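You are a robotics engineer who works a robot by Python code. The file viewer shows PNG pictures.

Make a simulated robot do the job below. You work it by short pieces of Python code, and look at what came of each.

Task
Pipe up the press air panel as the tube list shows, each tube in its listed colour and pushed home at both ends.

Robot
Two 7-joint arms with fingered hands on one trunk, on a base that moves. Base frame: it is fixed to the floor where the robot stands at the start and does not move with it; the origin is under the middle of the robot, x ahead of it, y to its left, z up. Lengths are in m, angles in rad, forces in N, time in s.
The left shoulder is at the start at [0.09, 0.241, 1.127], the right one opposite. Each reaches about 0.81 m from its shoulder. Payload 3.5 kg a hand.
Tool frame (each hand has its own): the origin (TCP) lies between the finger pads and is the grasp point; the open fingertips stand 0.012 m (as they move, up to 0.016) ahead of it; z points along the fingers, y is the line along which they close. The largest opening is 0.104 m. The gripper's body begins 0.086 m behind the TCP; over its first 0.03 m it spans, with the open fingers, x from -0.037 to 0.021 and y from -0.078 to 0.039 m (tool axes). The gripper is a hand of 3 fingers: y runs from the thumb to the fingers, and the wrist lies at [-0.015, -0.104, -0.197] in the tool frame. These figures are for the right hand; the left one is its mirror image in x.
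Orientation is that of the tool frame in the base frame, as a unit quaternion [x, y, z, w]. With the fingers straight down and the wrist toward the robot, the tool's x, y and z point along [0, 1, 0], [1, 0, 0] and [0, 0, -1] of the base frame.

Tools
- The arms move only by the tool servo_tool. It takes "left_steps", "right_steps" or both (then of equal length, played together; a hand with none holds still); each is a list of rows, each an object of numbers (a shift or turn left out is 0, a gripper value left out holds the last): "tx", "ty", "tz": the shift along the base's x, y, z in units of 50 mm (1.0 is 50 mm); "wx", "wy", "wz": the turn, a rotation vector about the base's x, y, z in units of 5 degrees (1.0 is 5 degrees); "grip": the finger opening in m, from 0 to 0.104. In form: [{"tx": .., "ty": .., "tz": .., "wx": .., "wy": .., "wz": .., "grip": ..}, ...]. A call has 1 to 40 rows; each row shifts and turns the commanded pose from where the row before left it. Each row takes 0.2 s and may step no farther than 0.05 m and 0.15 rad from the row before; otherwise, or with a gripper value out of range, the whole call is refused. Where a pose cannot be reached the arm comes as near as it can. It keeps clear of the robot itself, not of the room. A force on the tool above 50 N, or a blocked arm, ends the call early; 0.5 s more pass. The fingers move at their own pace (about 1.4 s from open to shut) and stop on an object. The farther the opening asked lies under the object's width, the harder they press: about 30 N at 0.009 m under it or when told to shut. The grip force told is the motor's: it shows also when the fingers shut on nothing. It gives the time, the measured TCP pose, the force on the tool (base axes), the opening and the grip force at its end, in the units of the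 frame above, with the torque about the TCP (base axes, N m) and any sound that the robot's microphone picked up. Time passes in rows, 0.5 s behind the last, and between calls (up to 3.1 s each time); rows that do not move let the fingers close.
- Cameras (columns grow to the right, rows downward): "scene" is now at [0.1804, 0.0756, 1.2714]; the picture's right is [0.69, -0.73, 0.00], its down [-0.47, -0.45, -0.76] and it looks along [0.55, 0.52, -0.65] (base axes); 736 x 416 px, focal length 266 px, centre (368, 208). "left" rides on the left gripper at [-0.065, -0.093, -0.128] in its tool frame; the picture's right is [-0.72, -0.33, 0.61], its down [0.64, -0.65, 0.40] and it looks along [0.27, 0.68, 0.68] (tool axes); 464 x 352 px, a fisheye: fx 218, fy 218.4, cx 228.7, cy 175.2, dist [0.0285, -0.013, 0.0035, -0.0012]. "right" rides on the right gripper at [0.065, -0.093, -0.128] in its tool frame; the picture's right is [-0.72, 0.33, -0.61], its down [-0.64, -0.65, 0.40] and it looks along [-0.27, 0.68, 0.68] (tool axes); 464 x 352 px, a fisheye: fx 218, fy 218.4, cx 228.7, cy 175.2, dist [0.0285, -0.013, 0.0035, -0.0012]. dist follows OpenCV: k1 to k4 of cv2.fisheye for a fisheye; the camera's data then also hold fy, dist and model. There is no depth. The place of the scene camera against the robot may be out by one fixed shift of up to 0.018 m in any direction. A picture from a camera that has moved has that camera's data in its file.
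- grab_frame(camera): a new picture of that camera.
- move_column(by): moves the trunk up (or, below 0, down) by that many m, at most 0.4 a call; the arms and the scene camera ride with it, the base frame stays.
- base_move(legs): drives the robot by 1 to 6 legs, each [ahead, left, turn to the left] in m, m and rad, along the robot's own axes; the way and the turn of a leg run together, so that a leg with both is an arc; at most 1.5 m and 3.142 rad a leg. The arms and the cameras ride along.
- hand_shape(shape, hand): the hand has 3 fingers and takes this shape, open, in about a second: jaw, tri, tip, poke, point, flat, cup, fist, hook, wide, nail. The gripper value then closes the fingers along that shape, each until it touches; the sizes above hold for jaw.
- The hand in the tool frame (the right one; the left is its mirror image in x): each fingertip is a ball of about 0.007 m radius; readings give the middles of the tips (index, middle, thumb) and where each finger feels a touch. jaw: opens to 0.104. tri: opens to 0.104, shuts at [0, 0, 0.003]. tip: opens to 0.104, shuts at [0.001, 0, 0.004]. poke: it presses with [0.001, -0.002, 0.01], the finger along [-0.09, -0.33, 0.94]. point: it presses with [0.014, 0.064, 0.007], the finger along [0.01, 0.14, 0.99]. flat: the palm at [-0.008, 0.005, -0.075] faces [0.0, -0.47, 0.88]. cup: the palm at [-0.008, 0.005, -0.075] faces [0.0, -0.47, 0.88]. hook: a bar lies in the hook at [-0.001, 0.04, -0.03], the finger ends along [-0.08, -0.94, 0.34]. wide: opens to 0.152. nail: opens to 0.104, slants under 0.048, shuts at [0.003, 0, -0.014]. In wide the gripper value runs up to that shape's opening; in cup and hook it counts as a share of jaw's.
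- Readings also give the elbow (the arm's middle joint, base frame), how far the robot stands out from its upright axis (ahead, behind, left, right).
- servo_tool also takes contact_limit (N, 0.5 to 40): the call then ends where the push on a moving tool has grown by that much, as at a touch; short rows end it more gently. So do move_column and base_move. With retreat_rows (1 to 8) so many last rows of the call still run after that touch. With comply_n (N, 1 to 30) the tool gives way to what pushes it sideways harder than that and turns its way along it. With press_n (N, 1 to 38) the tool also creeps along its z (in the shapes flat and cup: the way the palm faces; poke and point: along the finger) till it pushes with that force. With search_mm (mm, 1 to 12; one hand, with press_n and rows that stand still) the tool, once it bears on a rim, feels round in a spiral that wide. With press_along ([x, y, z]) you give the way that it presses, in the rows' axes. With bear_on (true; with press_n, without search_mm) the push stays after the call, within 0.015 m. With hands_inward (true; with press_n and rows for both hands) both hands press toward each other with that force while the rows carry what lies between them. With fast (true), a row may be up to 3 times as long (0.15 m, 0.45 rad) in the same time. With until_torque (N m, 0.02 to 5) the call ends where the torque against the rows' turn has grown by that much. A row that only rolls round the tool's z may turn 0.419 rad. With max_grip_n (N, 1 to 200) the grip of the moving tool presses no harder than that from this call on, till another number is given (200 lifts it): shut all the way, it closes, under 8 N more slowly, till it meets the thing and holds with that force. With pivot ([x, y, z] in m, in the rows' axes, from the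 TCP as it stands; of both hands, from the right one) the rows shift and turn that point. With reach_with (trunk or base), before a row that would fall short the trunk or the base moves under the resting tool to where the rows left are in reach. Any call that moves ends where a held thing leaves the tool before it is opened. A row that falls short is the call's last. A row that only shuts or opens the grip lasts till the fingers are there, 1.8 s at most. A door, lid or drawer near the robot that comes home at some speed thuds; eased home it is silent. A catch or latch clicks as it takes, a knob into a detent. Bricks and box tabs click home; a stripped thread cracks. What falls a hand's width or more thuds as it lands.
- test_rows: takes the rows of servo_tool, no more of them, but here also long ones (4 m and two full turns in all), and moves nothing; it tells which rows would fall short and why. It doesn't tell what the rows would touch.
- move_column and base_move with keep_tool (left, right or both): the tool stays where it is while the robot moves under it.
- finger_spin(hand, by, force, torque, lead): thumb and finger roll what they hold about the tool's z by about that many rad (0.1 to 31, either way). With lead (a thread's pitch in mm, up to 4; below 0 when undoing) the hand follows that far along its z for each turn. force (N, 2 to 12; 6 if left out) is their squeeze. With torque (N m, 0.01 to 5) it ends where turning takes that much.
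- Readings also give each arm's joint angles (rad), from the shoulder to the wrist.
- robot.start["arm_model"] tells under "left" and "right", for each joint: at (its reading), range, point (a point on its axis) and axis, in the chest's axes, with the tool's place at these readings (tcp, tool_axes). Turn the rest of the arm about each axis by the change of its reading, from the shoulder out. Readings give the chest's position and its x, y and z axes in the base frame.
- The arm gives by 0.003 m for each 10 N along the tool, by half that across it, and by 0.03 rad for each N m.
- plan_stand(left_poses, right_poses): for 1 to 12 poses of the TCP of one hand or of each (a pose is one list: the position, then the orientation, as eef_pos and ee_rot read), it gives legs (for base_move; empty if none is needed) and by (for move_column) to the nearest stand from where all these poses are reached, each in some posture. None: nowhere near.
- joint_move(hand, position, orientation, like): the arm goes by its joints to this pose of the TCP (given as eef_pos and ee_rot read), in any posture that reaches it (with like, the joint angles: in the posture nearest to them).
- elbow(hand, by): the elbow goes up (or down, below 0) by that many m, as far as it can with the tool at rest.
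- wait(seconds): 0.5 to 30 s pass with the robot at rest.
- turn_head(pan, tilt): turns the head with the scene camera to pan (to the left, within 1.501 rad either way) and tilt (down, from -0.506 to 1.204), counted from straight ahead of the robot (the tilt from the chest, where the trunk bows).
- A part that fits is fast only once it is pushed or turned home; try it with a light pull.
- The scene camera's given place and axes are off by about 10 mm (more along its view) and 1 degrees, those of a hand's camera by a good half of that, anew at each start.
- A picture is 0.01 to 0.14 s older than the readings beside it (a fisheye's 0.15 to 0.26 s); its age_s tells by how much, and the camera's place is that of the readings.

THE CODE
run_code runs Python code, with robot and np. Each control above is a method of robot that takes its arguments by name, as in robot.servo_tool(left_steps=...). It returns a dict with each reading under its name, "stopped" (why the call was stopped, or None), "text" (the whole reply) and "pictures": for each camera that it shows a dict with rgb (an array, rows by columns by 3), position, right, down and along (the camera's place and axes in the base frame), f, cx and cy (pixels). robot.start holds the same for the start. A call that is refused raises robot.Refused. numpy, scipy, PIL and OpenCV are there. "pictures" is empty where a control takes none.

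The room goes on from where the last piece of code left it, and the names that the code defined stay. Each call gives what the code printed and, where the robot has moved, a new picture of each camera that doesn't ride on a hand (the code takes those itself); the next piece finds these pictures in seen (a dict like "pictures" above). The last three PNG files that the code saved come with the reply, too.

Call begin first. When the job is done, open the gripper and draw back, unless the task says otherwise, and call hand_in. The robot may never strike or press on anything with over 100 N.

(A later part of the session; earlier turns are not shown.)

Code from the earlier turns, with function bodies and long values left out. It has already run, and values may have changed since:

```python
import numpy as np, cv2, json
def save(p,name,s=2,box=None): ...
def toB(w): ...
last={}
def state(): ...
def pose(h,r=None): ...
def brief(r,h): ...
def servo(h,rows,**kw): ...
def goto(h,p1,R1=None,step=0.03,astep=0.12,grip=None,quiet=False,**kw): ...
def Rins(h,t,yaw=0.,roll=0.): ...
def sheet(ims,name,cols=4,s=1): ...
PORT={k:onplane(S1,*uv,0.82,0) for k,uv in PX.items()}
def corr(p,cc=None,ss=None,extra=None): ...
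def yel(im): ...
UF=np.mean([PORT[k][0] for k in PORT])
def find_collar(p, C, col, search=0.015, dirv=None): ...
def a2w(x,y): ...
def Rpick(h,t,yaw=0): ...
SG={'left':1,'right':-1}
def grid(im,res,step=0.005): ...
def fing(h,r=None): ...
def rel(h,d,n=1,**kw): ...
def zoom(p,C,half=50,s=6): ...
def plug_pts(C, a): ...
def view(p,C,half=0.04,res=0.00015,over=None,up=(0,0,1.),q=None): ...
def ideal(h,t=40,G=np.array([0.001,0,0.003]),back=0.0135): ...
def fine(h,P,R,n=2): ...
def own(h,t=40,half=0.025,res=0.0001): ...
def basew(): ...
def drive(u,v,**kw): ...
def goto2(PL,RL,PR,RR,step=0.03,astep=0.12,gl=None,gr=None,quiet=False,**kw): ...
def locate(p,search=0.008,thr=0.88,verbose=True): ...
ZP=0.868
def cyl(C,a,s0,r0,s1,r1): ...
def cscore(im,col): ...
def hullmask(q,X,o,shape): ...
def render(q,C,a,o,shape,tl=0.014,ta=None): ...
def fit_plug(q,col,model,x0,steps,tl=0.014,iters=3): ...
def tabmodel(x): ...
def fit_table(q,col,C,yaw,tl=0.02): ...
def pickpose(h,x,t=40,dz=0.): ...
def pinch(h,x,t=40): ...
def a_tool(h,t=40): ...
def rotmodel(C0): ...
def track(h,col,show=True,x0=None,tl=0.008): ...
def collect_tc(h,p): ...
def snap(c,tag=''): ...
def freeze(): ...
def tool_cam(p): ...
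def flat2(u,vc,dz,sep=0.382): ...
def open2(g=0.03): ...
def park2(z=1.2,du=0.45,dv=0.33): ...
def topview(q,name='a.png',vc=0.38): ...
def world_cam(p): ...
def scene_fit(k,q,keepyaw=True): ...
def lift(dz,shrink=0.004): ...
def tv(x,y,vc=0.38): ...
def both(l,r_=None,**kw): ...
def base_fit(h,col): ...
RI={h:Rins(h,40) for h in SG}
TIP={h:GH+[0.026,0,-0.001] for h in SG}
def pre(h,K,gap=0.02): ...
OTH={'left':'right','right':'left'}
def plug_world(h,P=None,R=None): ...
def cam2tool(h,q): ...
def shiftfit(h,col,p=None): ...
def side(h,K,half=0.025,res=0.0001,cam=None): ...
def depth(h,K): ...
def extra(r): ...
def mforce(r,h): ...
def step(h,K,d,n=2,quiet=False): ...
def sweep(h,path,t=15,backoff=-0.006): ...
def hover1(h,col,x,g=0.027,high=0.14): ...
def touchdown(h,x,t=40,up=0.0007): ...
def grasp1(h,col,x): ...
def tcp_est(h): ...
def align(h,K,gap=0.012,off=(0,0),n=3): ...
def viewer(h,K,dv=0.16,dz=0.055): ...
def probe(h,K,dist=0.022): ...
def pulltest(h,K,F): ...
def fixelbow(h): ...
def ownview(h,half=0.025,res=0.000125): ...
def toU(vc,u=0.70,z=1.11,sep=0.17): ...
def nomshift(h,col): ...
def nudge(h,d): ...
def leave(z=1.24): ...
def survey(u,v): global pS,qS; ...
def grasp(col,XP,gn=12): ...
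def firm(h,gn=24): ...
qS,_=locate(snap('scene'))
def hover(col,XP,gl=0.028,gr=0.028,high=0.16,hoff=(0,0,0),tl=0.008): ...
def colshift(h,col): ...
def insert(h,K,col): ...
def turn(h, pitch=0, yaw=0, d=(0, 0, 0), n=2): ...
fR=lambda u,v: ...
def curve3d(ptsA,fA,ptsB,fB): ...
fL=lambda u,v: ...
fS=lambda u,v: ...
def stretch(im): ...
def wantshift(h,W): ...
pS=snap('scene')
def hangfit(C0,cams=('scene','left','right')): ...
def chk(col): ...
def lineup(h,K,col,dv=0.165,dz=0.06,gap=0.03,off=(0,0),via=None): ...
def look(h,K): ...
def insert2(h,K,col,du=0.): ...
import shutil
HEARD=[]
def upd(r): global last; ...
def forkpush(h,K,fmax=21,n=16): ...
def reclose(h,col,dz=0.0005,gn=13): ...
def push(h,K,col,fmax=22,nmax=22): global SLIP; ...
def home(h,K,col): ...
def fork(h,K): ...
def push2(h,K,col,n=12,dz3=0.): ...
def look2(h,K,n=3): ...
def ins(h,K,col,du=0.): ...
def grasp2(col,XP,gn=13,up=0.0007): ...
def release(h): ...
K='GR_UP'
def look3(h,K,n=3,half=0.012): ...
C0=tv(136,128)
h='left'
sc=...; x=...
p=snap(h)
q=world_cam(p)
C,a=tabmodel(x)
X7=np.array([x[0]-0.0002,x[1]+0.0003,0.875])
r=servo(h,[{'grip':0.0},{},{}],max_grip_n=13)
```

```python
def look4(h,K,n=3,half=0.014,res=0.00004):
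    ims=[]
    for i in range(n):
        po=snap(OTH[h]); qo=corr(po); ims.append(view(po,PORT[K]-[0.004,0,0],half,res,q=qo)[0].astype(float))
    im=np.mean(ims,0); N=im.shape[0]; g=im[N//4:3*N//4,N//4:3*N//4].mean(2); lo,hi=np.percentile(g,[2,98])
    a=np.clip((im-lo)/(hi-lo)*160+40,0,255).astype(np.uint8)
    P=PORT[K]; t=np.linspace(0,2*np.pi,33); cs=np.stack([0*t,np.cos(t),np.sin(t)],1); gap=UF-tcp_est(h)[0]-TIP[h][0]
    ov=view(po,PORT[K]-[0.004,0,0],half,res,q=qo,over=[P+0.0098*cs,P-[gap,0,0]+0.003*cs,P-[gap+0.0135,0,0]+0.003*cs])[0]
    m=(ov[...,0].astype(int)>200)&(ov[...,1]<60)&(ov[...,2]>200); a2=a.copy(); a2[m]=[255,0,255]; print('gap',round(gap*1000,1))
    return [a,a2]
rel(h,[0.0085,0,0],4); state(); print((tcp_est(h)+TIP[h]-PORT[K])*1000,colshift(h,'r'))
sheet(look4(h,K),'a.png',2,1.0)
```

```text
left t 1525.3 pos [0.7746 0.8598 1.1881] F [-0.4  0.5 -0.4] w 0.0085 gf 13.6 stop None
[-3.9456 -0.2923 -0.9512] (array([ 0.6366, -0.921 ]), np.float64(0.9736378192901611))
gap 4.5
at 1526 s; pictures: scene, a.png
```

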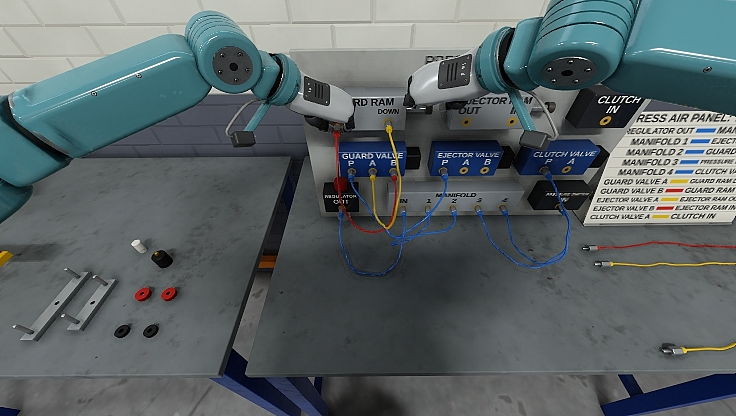

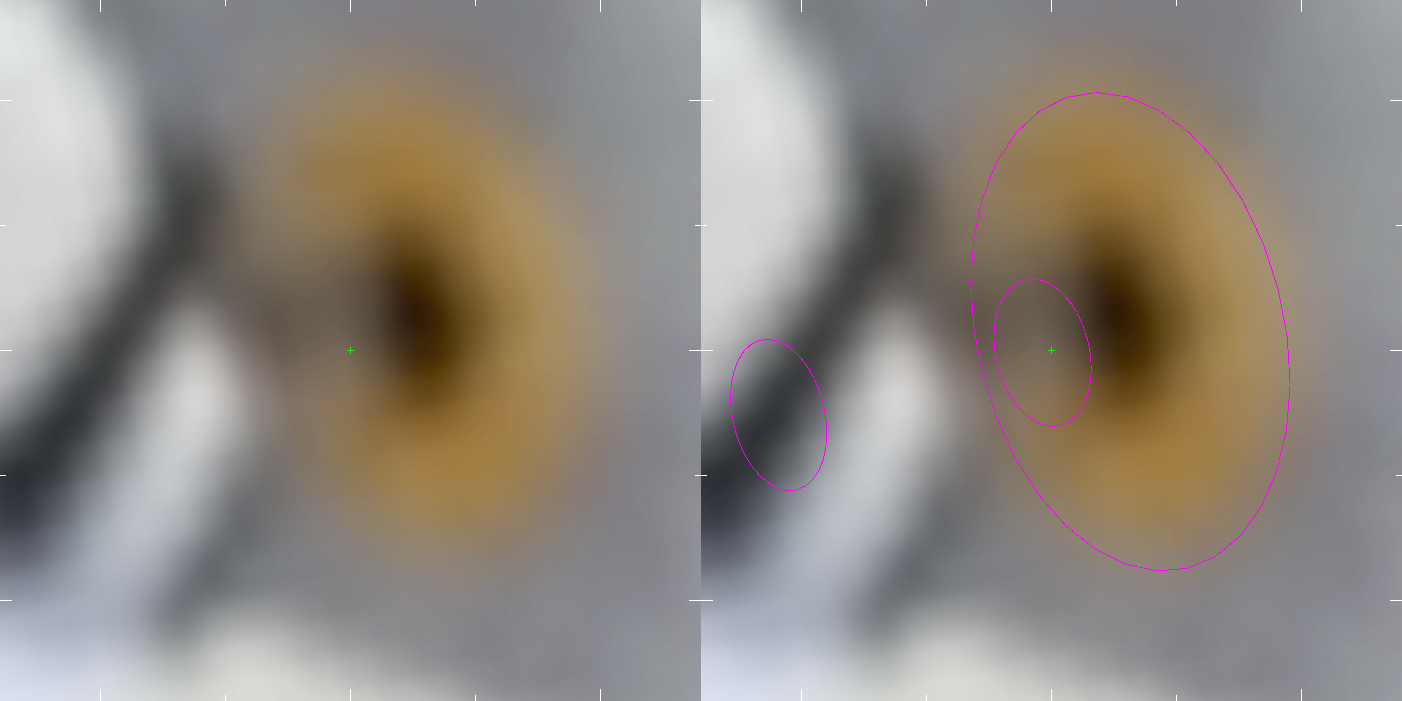

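```python
nudge(h,[-0.003,0,-0.0005])
ok=ins(h,K,'r'); print(ok)
```

```text
left t 1529.2 pos [0.7851 0.8596 1.1873] F [-0.2  0.7  0.3] w 0.0085 gf 13.0 stop stopped in row 9 (left hand): the force on the tool changed by as much as was asked; the commanded pose now lies on the row's line, as far along as the tool got
probe depth 5.2 lat [-0.5 -1.1] 
collar [ 0.6 -0.9] -> [ 1.5 -0.7] 0.98
   [heard snap at 1536.1]
5.5:[-2, 1, 0](1.5,-0.7) z-1.1 | 6.8:[-4, 1, -1](1.7,-0.6) z-0.2 | 9.8:[-4, 1, -1](1.5,-0.7) z-0.5 | 10.3:[-5, 1, 0](1.4,-0.7) z-0.0 | 10.6:[-6, 2, 0](1.5,-0.6) z-0.4 | 11.7:[-8, 2, -1](1.5,-0.6) z-0.2 | 11.9:[-10, 2, 0](1.4,-0.5) z-0.5 | 12.4:[-10, 2, 0](1.3,-0.3) z-0.3 | 14.1:[-13, 3, -1](1.3,0.3) z0.1 | 17.1:[-10, 2, 0](1.4,0.6) z-0.5 True
  tips [[-0.0002, 0.0123, 0.0039], [0.0088, -0.0019, -0.0589], [0.0001, -0.0131, 0.004]] touch [[-0.0009, 0.0076, 0.0046], None, [0.0005, -0.0087, 0.0047]] w 0.0069 gf 13.0
pull 16.8:-4.8 | 16.6:-3.2 | 15.9:-0.2 | 15.5:2.5 | 15.0:4.9 holds
view from right dist 0.329 dir [ 0.63  0.73 -0.27]
view from left dist 0.256 dir [ 0.77 -0.36 -0.53]
True
at 1545 s; pictures: scene, a.png
```

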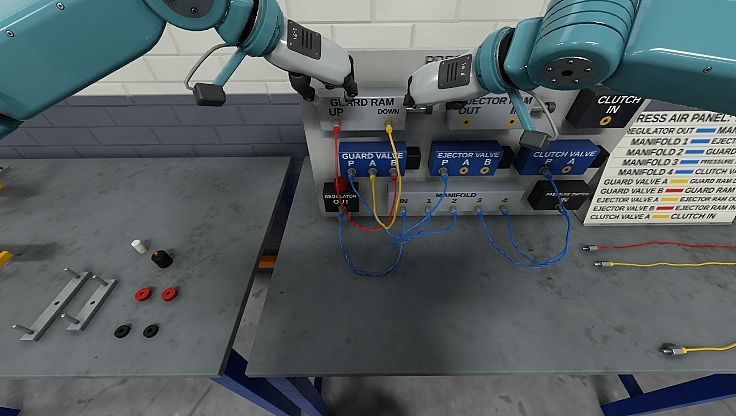

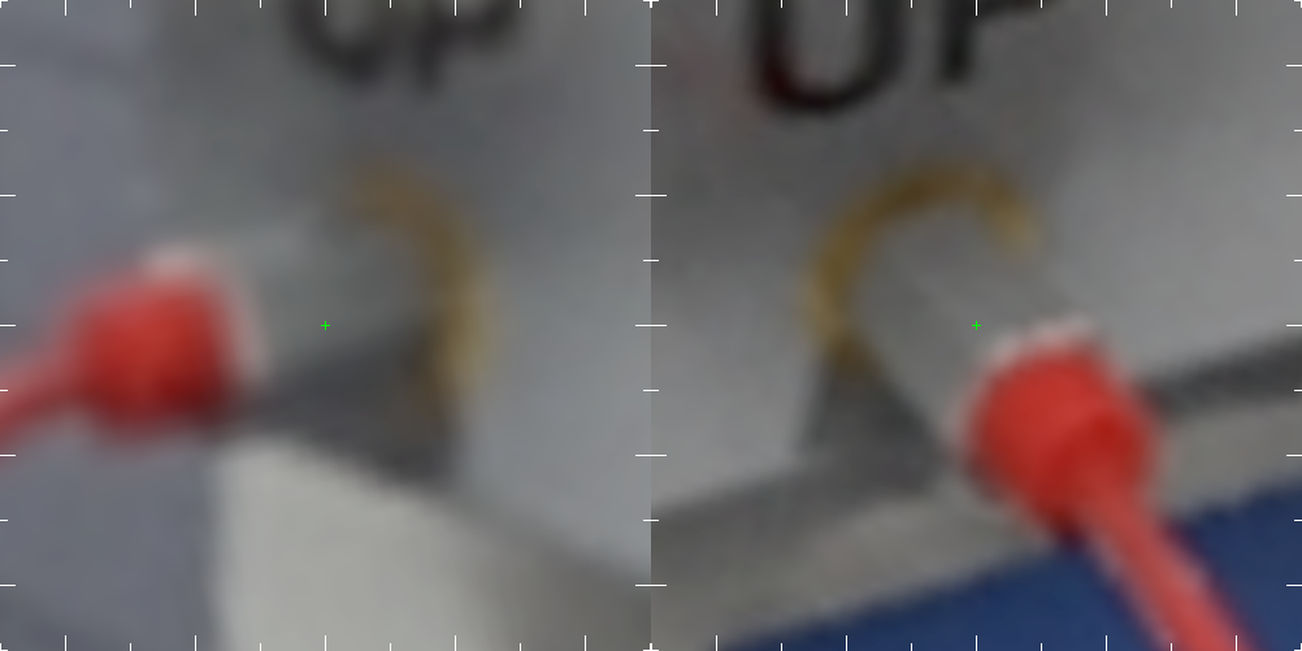

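```python
leave(1.27); park2(z=1.22,du=0.44)
drive(0.16,0.80)
survey(0.175,0.01)
XP=scene_fit('y2',qS)
ims=hover('y',XP,high=0.18,hoff=(-0.02,0,0))
sheet(ims,'a.png',2,1.2)
```

```text
base [0.1652 0.8021 0.0004] None
base [ 0.1721  0.0049 -0.0096] None
locate scene 3 extra mm/mrad [ 0.  -0.4  0.4  0.1 -0.1  0.9] mean off [ 0.  -0.2 -0.3] rms 0.01
[1.511, 1.421, -1.145, 2.297, 1.244, -1.19, -0.021] [1.834, 1.438, -1.484, 2.293, 1.274, -1.147, -0.024]
y2 left [0.6786 0.2034] 86.1 0.879
y2 right [ 0.6815 -0.1823] -87.5 0.885
[1.049, 0.403, -1.613, 1.503, 0.197, -1.644, 1.052] [1.211, 0.309, -1.85, 1.429, 0.387, -1.59, 1.189]
left hand-cam shift [-0.6  0.8] tube dyaw -0.7 0.989
right hand-cam shift [-1.6  0.3] tube dyaw -2.4 0.981
at 1560 s; pictures: scene, a.png
```

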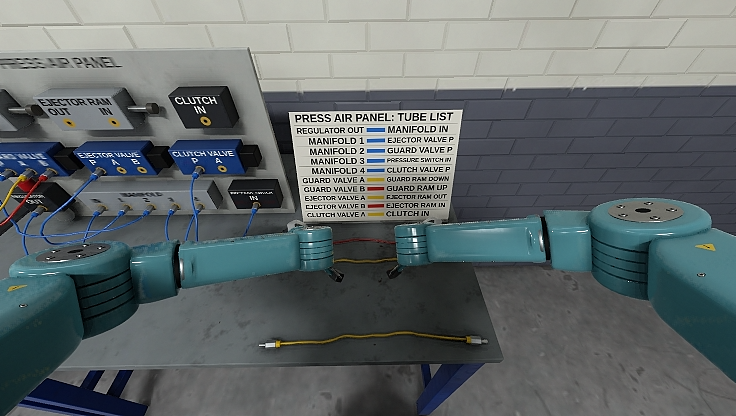

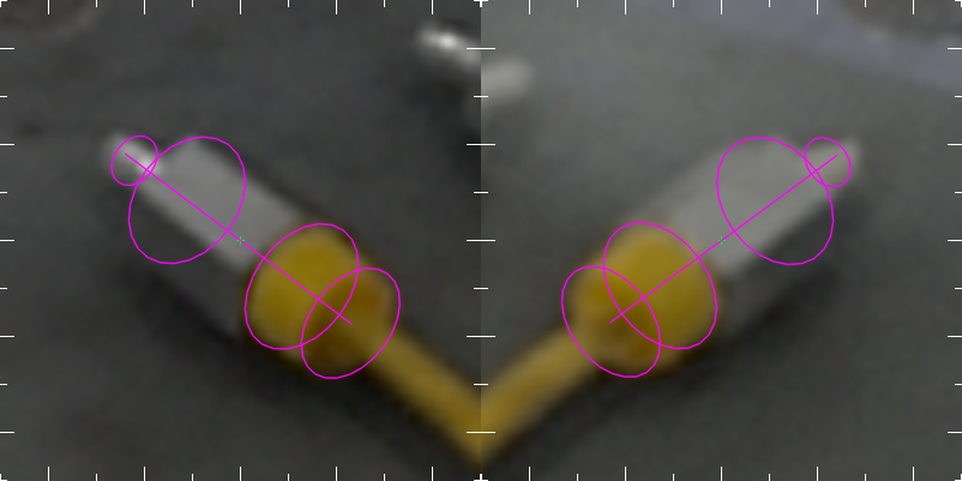

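```python
grasp2('y',XP,up=0.0004)
sheet([ownview('left',0.025,0.0001),ownview('right',0.025,0.0001)],'a.png',2,1.0)
```

```text
left touch z 0.8728 True xy err [1.4 0.2]
  z at close 0.8728 [-0.4 -1.2] left t 1567.0 pos [0.68   0.2144 0.8732] F [ 0.8 -0.5  1.2] w 0.0086 gf 2.8 stop None
right touch z 0.8709 True xy err [-1.6  1.2]
  z at close 0.8712 [-0.5 -2.1] right t 1574.4 pos [ 0.6797 -0.194   0.8727] F [0.4 0.1 1.1] w 0.0155 gf 4.0 stop None
left col [-0.2 -1.3] 0.97 w 0.0088 gf 5.9 | right col [-0.4 -2.2] 0.97 w 0.0134 gf 13.3 | 
  tips [[0.0005, 0.0118, 0.0037], [0.0088, -0.0013, -0.0588], [0.0, -0.0135, 0.0041]] touch [[-0.0005, 0.0079, 0.0051], None, [0.0005, -0.0077, 0.0029]] w 0.0088 gf 5.9
  tips [[0.0, 0.0137, 0.0041], [-0.0082, -0.0029, -0.058], [0.0001, -0.0117, 0.0023]] touch [[0.0009, 0.0082, 0.0042], None, [0.0015, -0.0069, 0.0029]] w 0.0134 gf 13.3
at 1576 s; pictures: scene, a.png
```

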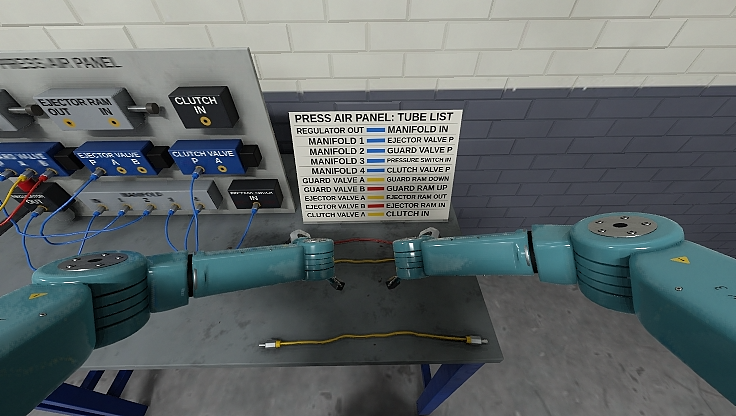

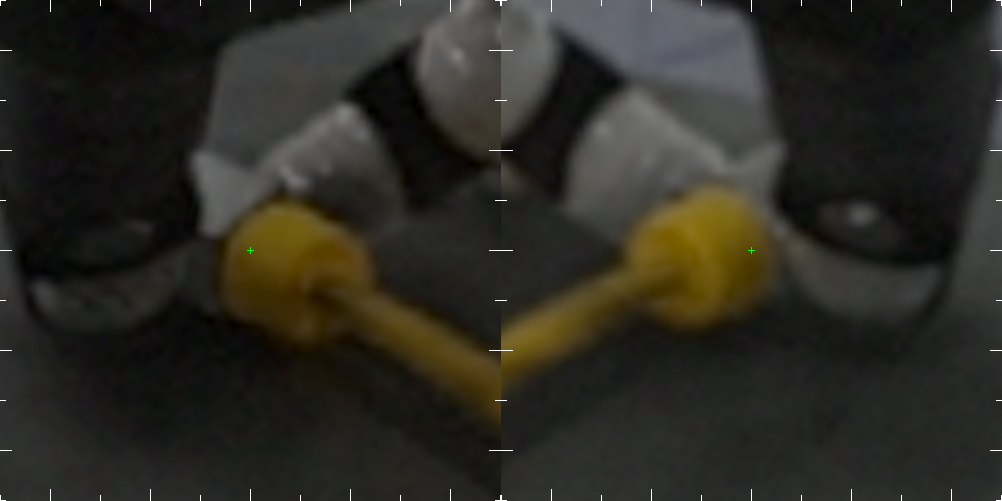

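```python
reclose('left','y',-0.0003); state(); chk('y')
if last['left_grip_force']<9: reclose('left','y',0.0003); state(); chk('y')
```

```text
open [ 0.4 -0.5] soft [ 0.6 -0.6] left t 1580.2 pos [0.6793 0.2147 0.8732] F [-0.8 -0.6  0.3] w 0.0085 gf 3.3 stop None
  tips [[0.0003, 0.0134, 0.0041], [0.0083, -0.0032, -0.0573], [-0.0002, -0.0131, 0.0027]] touch [[0.0, 0.008, 0.0038], None, [0.0003, -0.0085, 0.0025]] w 0.0098 gf 5.6
left col [ 1.1 -0.8] 0.98 w 0.0098 gf 5.5 | right col [-0.5 -2.3] 0.97 w 0.0127 gf 13.8 | 
open [ 0.8 -0.5] soft [-0.6  0. ] left t 1585.9 pos [0.6786 0.2131 0.8729] F [0.  0.3 1.4] w 0.0077 gf 3.9 stop None
  tips [[-0.0009, 0.0104, 0.0058], [0.0082, -0.0024, -0.0583], [0.0007, -0.0144, 0.003]] touch [[-0.0008, 0.0061, 0.0054], None, [-0.0012, -0.009, 0.0047]] w 0.0075 gf 12.8
left col [-0.4  0. ] 0.97 w 0.0075 gf 12.9 | right col [-0.8 -2. ] 0.97 w 0.0146 gf 12.4 |
at 1587 s; pictures: scene
```

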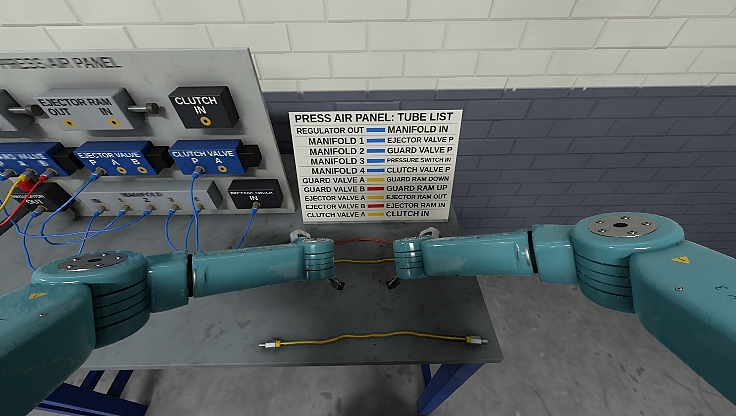

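```python
h='left'
servo(h,[{'grip':0.021},{}],max_grip_n=13); print(colshift(h,'y'))
r=nudge(h,[-0.0007,0,-0.0014]); brief(r,h); print(colshift(h,'y'))
r=servo(h,[{'grip':0.0},{},{},{},{},{},{},{},{}],max_grip_n=4); print('soft',colshift(h,'y')[0].round(1),end=' '); brief(r,h)
r=servo(h,[{'grip':0.0},{},{}],max_grip_n=13); fing(h); state(); chk('y')
```

```text
(array([-0.5348, -0.3589]), np.float64(0.976450502872467))
left t 1589.7 pos [0.6782 0.2138 0.8713] F [0.3 0.1 2.1] w 0.0219 gf 0.0 stop None
(array([ 0.0349, -1.2855]), np.float64(0.9730428457260132))
soft [ 0.5 -1.1] left t 1591.6 pos [0.679  0.2136 0.8707] F [0.9 0.6 2.2] w 0.0119 gf 3.6 stop None
  tips [[0.0001, 0.0118, 0.004], [0.0085, -0.0021, -0.0577], [-0.0004, -0.0131, 0.0035]] touch [[-0.0015, 0.0085, 0.0061], None, [0.0001, -0.0088, 0.0034]] w 0.0098 gf 13.2
left col [ 0.6 -1.3] 0.98 w 0.0098 gf 13.5 | right col [-0.8 -1.6] 0.96 w 0.015 gf 13.0 |
at 1593 s; pictures: scene
```

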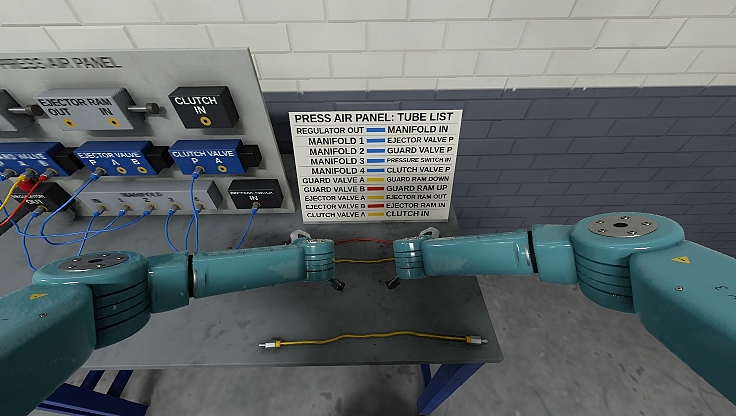

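```python
lift(0.10,0.008); chk('y')
goto2(*flat2(0.66,0.01,0.22,0.36),quiet=True)
toU(0.01,z=1.15); chk('y')
drive(0.19,0.53); chk('y')
for h in SG: fixelbow(h)
print(pose('left')[0],pose('right')[0])
K='EV_A'; h='left'; lineup(h,K,'y',dz=0.065)
shutil.copy('a.png','b.png'); sheet(look2(h,K),'a.png',2,0.8)
```

```text
tips [[-0.0013, 0.0116, 0.0038], [0.0085, -0.0021, -0.0577], [-0.0005, -0.0139, 0.0027]] touch [[0.0001, 0.0071, 0.0043], None, [-0.0004, -0.0089, 0.0035]] w 0.0112 gf 6.0
  tips [[0.0009, 0.0139, 0.0039], [-0.0082, -0.002, -0.0574], [0.0014, -0.0123, 0.0034]] touch [[0.0003, 0.0099, 0.0041], None, [0.0018, -0.0076, 0.0039]] w 0.0128 gf 5.8
left col [-0.4 -1. ] 0.97 w 0.0112 gf 6.0 | right col [-0.6 -1.6] 0.93 w 0.0128 gf 5.8 | 
left col [-0.  -0.5] 0.93 w 0.0111 gf 6.3 | right col [-0.1 -1.6] 0.93 w 0.013 gf 6.2 | 
base [0.1842 0.5308 0.0014] None
left col [ 0.7 -0.2] 0.88 w 0.0118 gf 6.1 | right col [-0.  -1.8] 0.91 w 0.013 gf 6.2 | 
[0.6921 0.6287 1.1501] [0.6934 0.4564 1.1508]
align errs [[2.0, -0.3, -0.9], [-1.1, 0.0, 0.0], [1.6, -0.3, -0.3]] final [ 1.4 -0.2 -0.2] 
left col [ 0.6 -0.2] 0.97 w 0.0108 gf 5.6 | right col [-0.4 -1. ] 0.92 w 0.014 gf 5.9 | 
[1.527, 0.55, -1.74, 1.593, 1.131, -0.473, -0.511] [1.26, 0.796, -1.318, 1.941, 0.7, -0.752, -0.391]
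tip-port mm [-13.2   0.2  -0.2]
at 1613 s; pictures: scene, b.png, a.png
```

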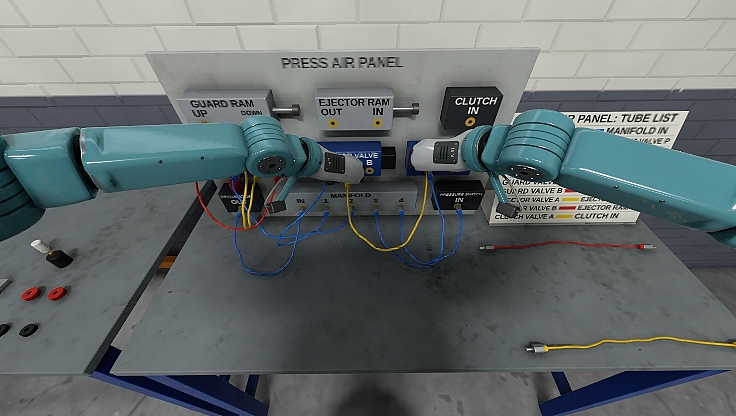

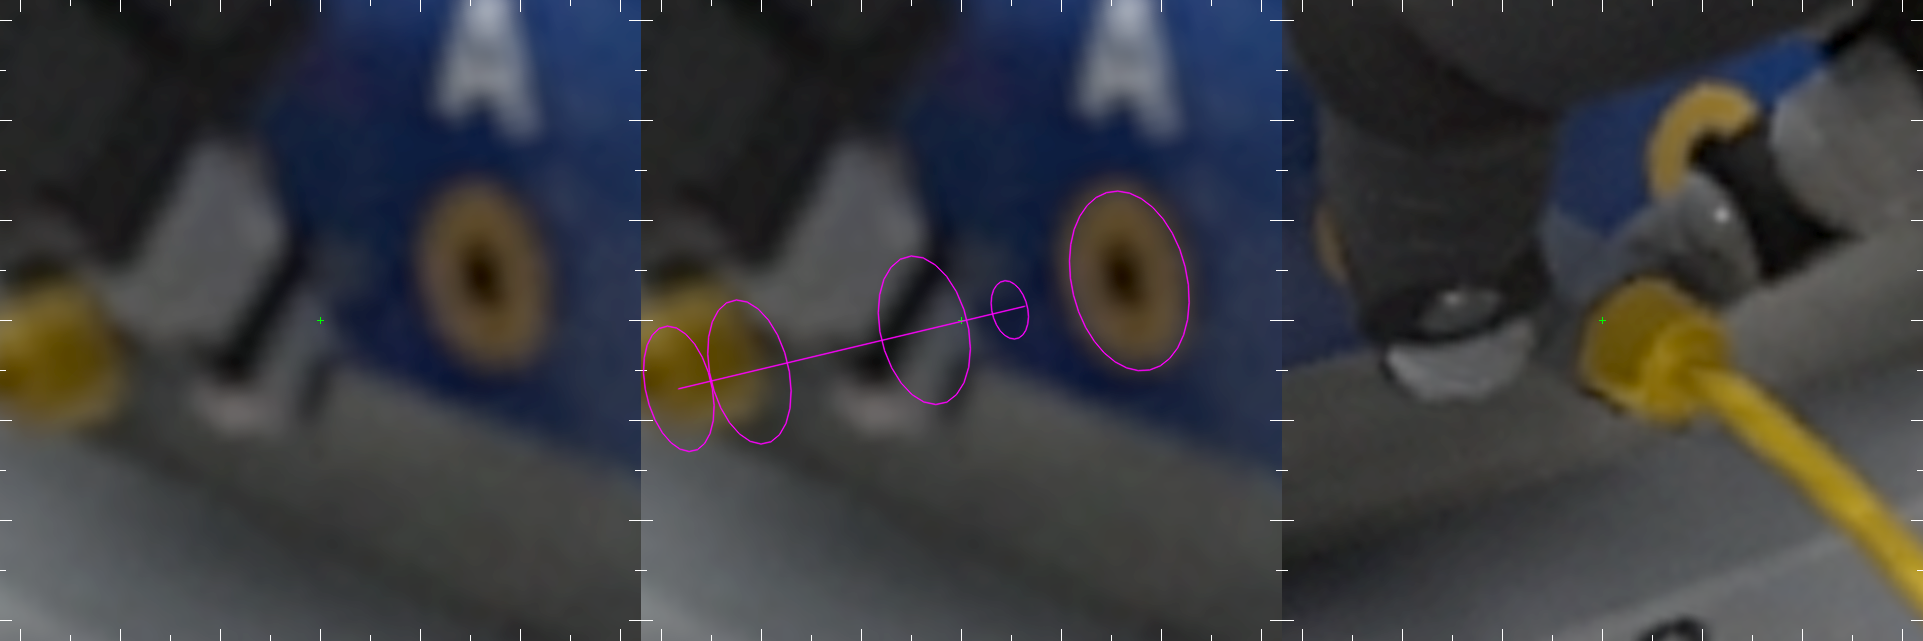

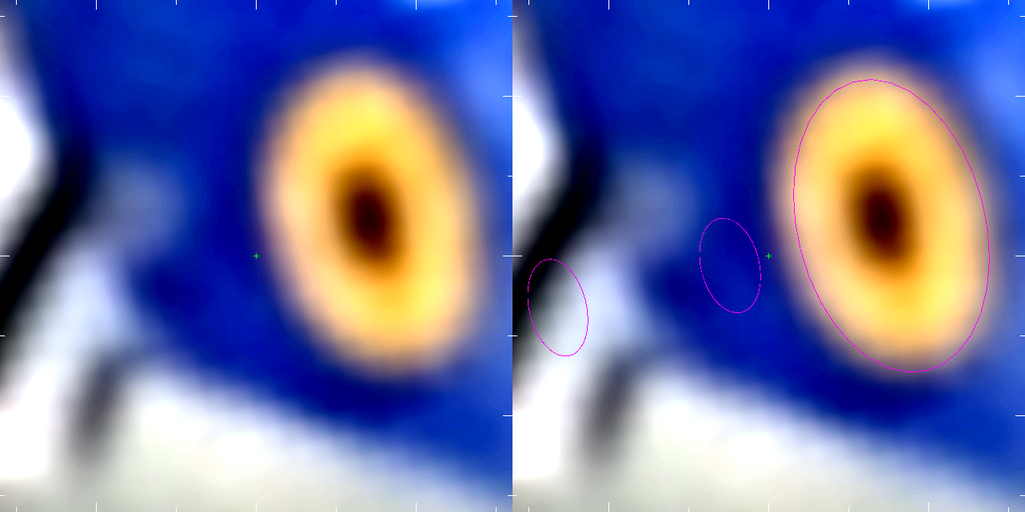

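```python
turn(h,yaw=-6,d=(0.009,-0.0015,-0.0021),n=3); state(); print((tcp_est(h)+TIP[h]-PORT[K])*1000); chk('y')
sheet(look4(h,K),'a.png',2,1.0)
```

```text
[-2.7466 -2.6401 -1.5328]
left col [-0.5  0.6] 0.97 w 0.0098 gf 6.2 | right col [-0.6 -0.6] 0.94 w 0.0129 gf 5.7 | 
gap 2.7
at 1615 s; pictures: scene, a.png
```

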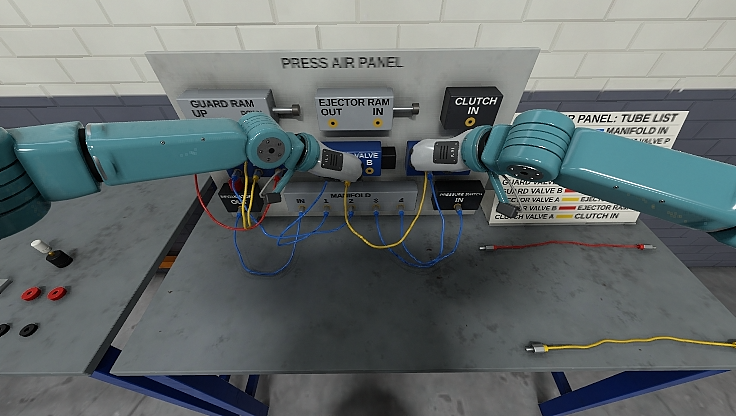

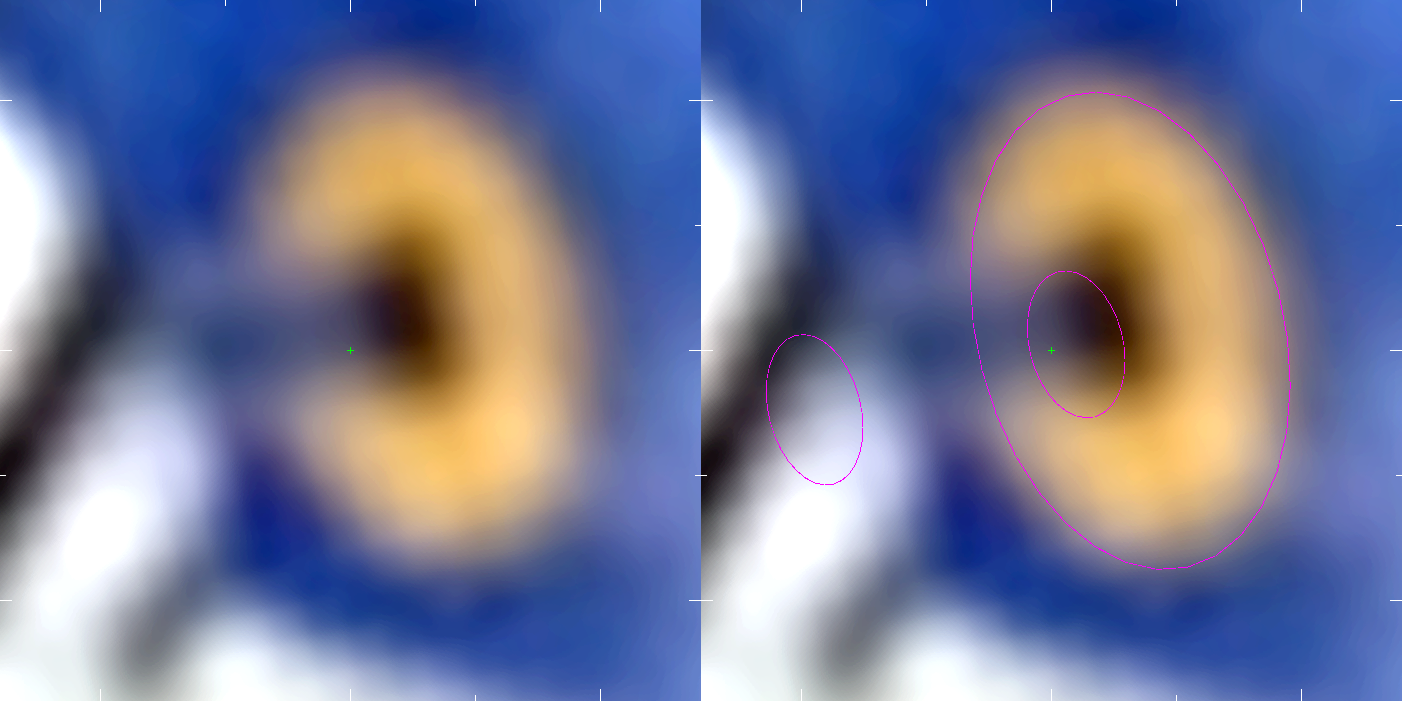

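```python
servo('right',[{'grip':0.0}],max_grip_n=26)
dp=toB([-0.002,-0.0005,0])/0.05
servo(h,[{'grip':0.0,'tx':float(dp[0]),'ty':float(dp[1])},{}],max_grip_n=15); chk('y')
ok=ins(h,K,'y'); print(ok); chk('y')
```

```text
left col [-0.1  0.3] 0.97 w 0.0102 gf 6.8 | right col [-0.6 -1. ] 0.93 w 0.0137 gf 11.7 | 
left t 1618.4 pos [0.7843 0.5778 1.0677] F [-1.4 -0.3 -0.3] w 0.01 gf 9.6 stop stopped in row 8 (left hand): the force on the tool changed by as much as was asked; the commanded pose now lies on the row's line, as far along as the tool got
probe depth 4.4 lat [-2.5 -0.8] 
collar [-0.1  0.2] -> [0.6 0.5] 0.97
4.9:[-2, 0, 0](0.7,0.4) z-0.6 | 5.1:[-6, 0, 0](1.0,0.6) z-2.3 | 5.4:[-7, 1, 0](1.0,0.6) z-2.3 | 5.3:[-10, 1, 0](1.7,0.9) z-2.3 | 5.6:[-13, 1, 0](2.5,0.8) z-2.1 | 5.8:[-15, 1, 1](2.3,1.0) z-1.1 | 11.1:[-11, 1, 0](4.4,3.1) z-0.6 | 11.3:[-11, 2, 0](4.4,3.0) z-0.4 | 12.1:[-15, 2, 1](4.8,3.2) z-0.6 False
  tips [[-0.0009, 0.011, 0.004], [0.009, -0.0018, -0.0586], [0.0003, -0.0124, 0.0032]] touch [[-0.0009, 0.0074, 0.0032], None, [0.0004, -0.0096, 0.0041]] w 0.0111 gf 15.0
left t 1627.7 pos [0.7842 0.5776 1.0921] F [-0.6 -0.7 -0.5] w 0.0271 gf 0.1 stop None
LET GO half in
view from right dist 0.33 dir [ 0.63  0.72 -0.29]
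view from left dist 0.198 dir [ 0.73 -0.51 -0.44]
False
left col [ 7. -0.] 0.53 w 0.0271 gf 0.0 | right col [-0.3 -1. ] 0.93 w 0.0135 gf 12.2 |
at 1628 s; pictures: scene, a.png
```

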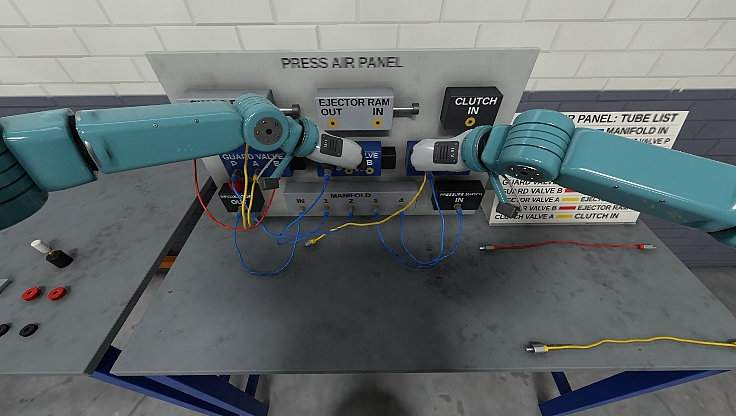

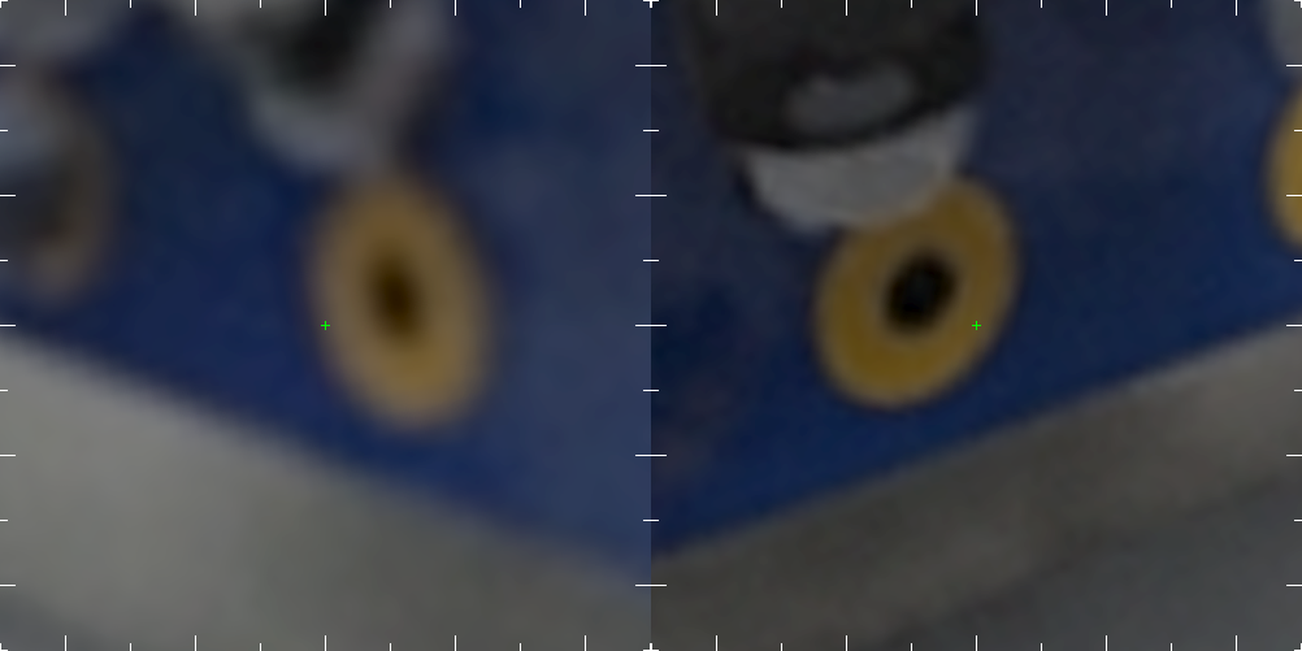

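```python
print(HEARD[-2:])
goto('left',[0.66,0.70,1.20],Rins('left',40,20),step=0.025,quiet=True)
print(colshift('right','y'),last['right_grip_force'])
ps=snap('scene'); save(ps,'b.png',3.2,box=(200,130,520,310))
sheet([snap('left'),snap('right')],'a.png',2,1.6)
```

```text
[(1464.6, 'snap'), (1536.1, 'snap')]
(array([-0.7833, -0.8348]), np.float64(0.9469010233879089)) 11.5
at 1630 s; pictures: scene, b.png, a.png
```

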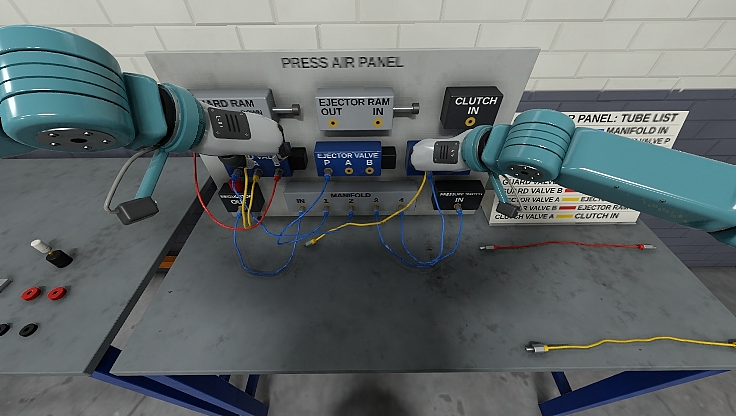

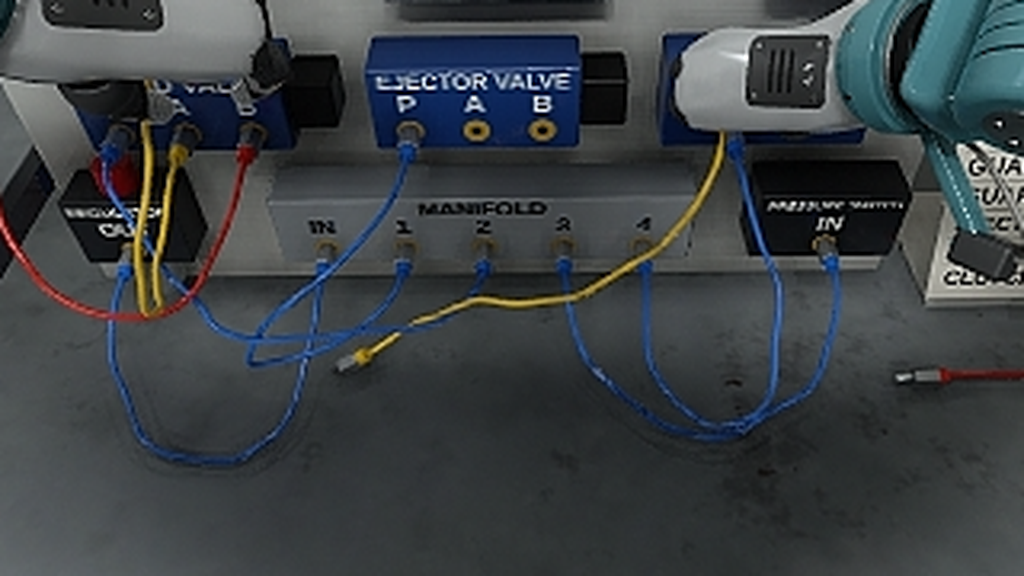

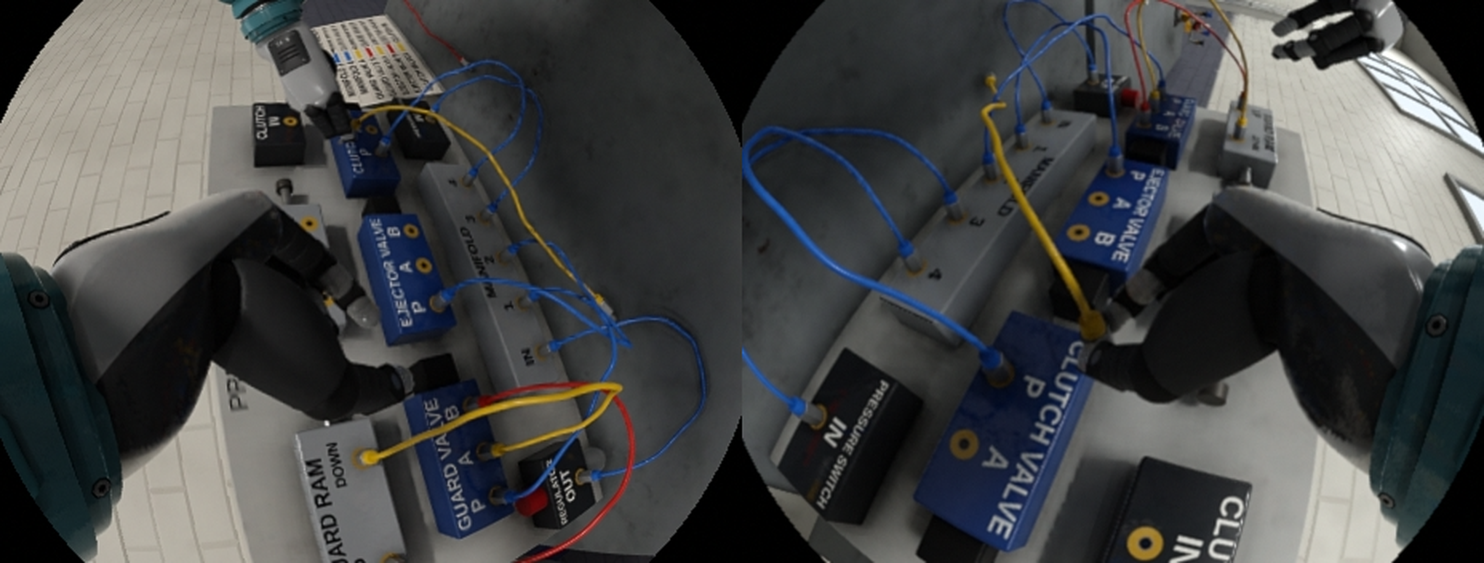

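```python
h='right'
goto('left',[0.62,0.80,1.22],Rins('left',30,35),step=0.03,quiet=True)
for P,t in(([0.73,0.45,1.19],48),([0.72,0.48,1.25],55),([0.71,0.50,1.31],60),([0.70,0.50,1.36],60)):
    r=goto(h,P,Rins(h,t),step=0.012,quiet=True); s,sc=colshift(h,'y'); print(pose(h)[0],mforce(r,h).round(1),s.round(1),round(sc,2),r[h+'_grip_force'],r['stopped'])
    if r['stopped'] or s[1]>1.5 or np.abs(mforce(r,h)).max()>2.5: break
print(last['right_joint angles'])
ps=snap('scene'); save(ps,'b.png',2.5,box=(180,20,560,320))
sheet([snap('left'),snap('right')],'a.png',2,1.6)
```

```text
[0.7284 0.4514 1.1895] [-0.2  0.4 -0.4] [-0.5 -0.9] 0.93 11.8 None
[0.721  0.4787 1.2511] [-0.1  0.3 -0.8] [-0.4 -0.9] 0.91 11.9 None
[0.7103 0.501  1.3096] [ 0.3 -0.1  0.3] [-0.1 -0.2] 0.9 12.1 None
[0.6993 0.4987 1.3602] [-0.1 -0.3  0.3] [ 0.5 -0. ] 0.88 11.8 None
[1.728, 0.602, -1.161, 2.004, 1.066, -1.087, -0.426]
at 1639 s; pictures: scene, b.png, a.png
```

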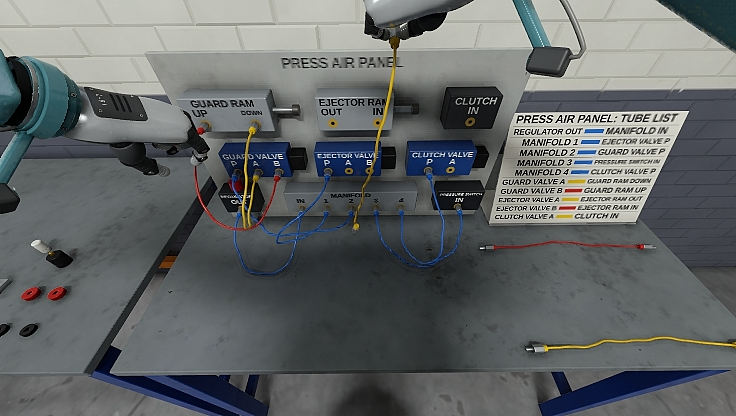

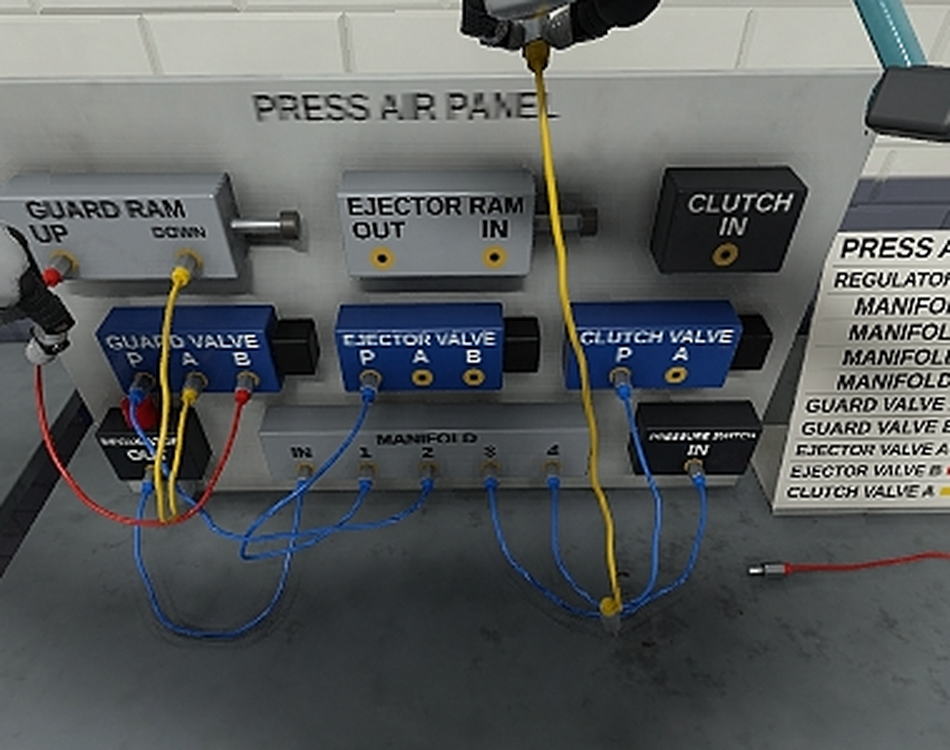

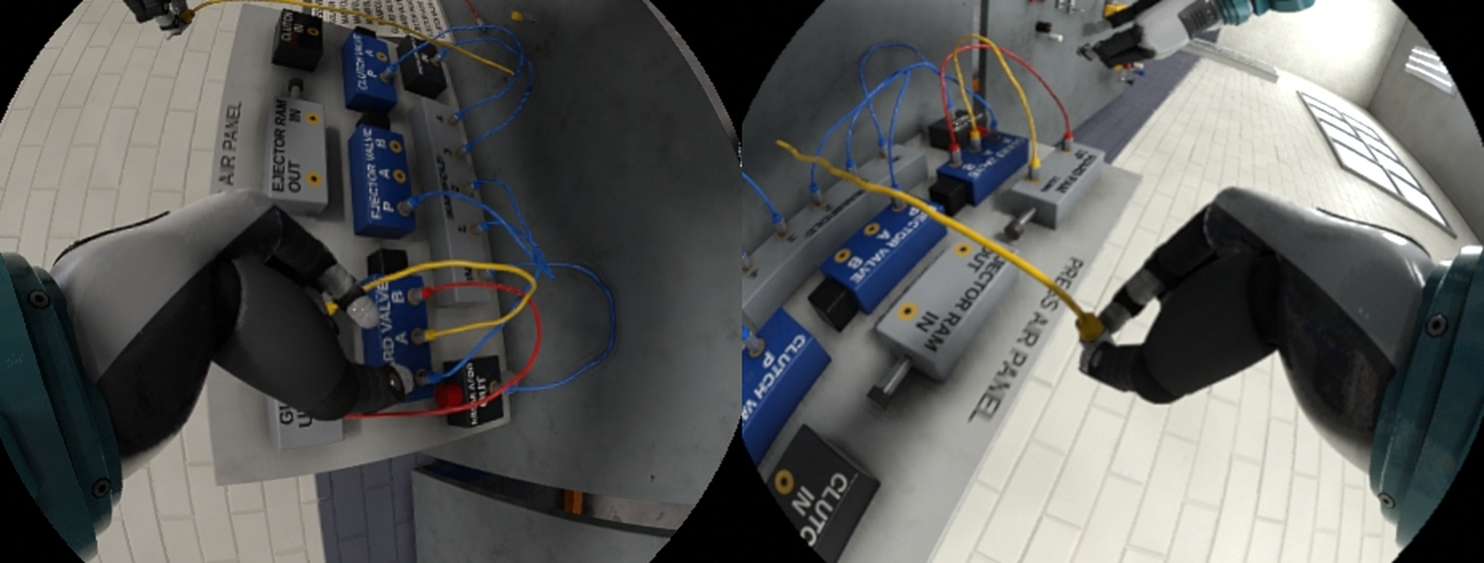

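```python
goto('left',[0.62,0.92,1.22],Rins('left',30,45),step=0.03,quiet=True)
drive(0.07,0.53); print(pose(h)[0],colshift(h,'y'))
goto(h,[0.57,0.62,1.32],Rins(h,55,-45),step=0.015,quiet=True); print(colshift(h,'y'))
goto(h,[0.57,0.60,1.255],Rins(h,55,-55),step=0.012,quiet=True); upd(robot.wait(seconds=1.0)); print(colshift(h,'y'),last['right_joint angles'])
ps=snap('scene'); save(ps,'b.png',2)
```

```text
base [ 0.0705  0.5311 -0.0036] None
[0.5842 0.4991 1.3611] (array([0.2153, 0.5046]), np.float64(0.8769174218177795))
(array([0.2632, 1.6776]), np.float64(0.9028062224388123))
(array([0.0184, 2.3077]), np.float64(0.9015945196151733)) [1.871, -0.216, -1.604, 1.438, 0.757, -1.801, 0.586]
at 1652 s; pictures: scene, b.png
```

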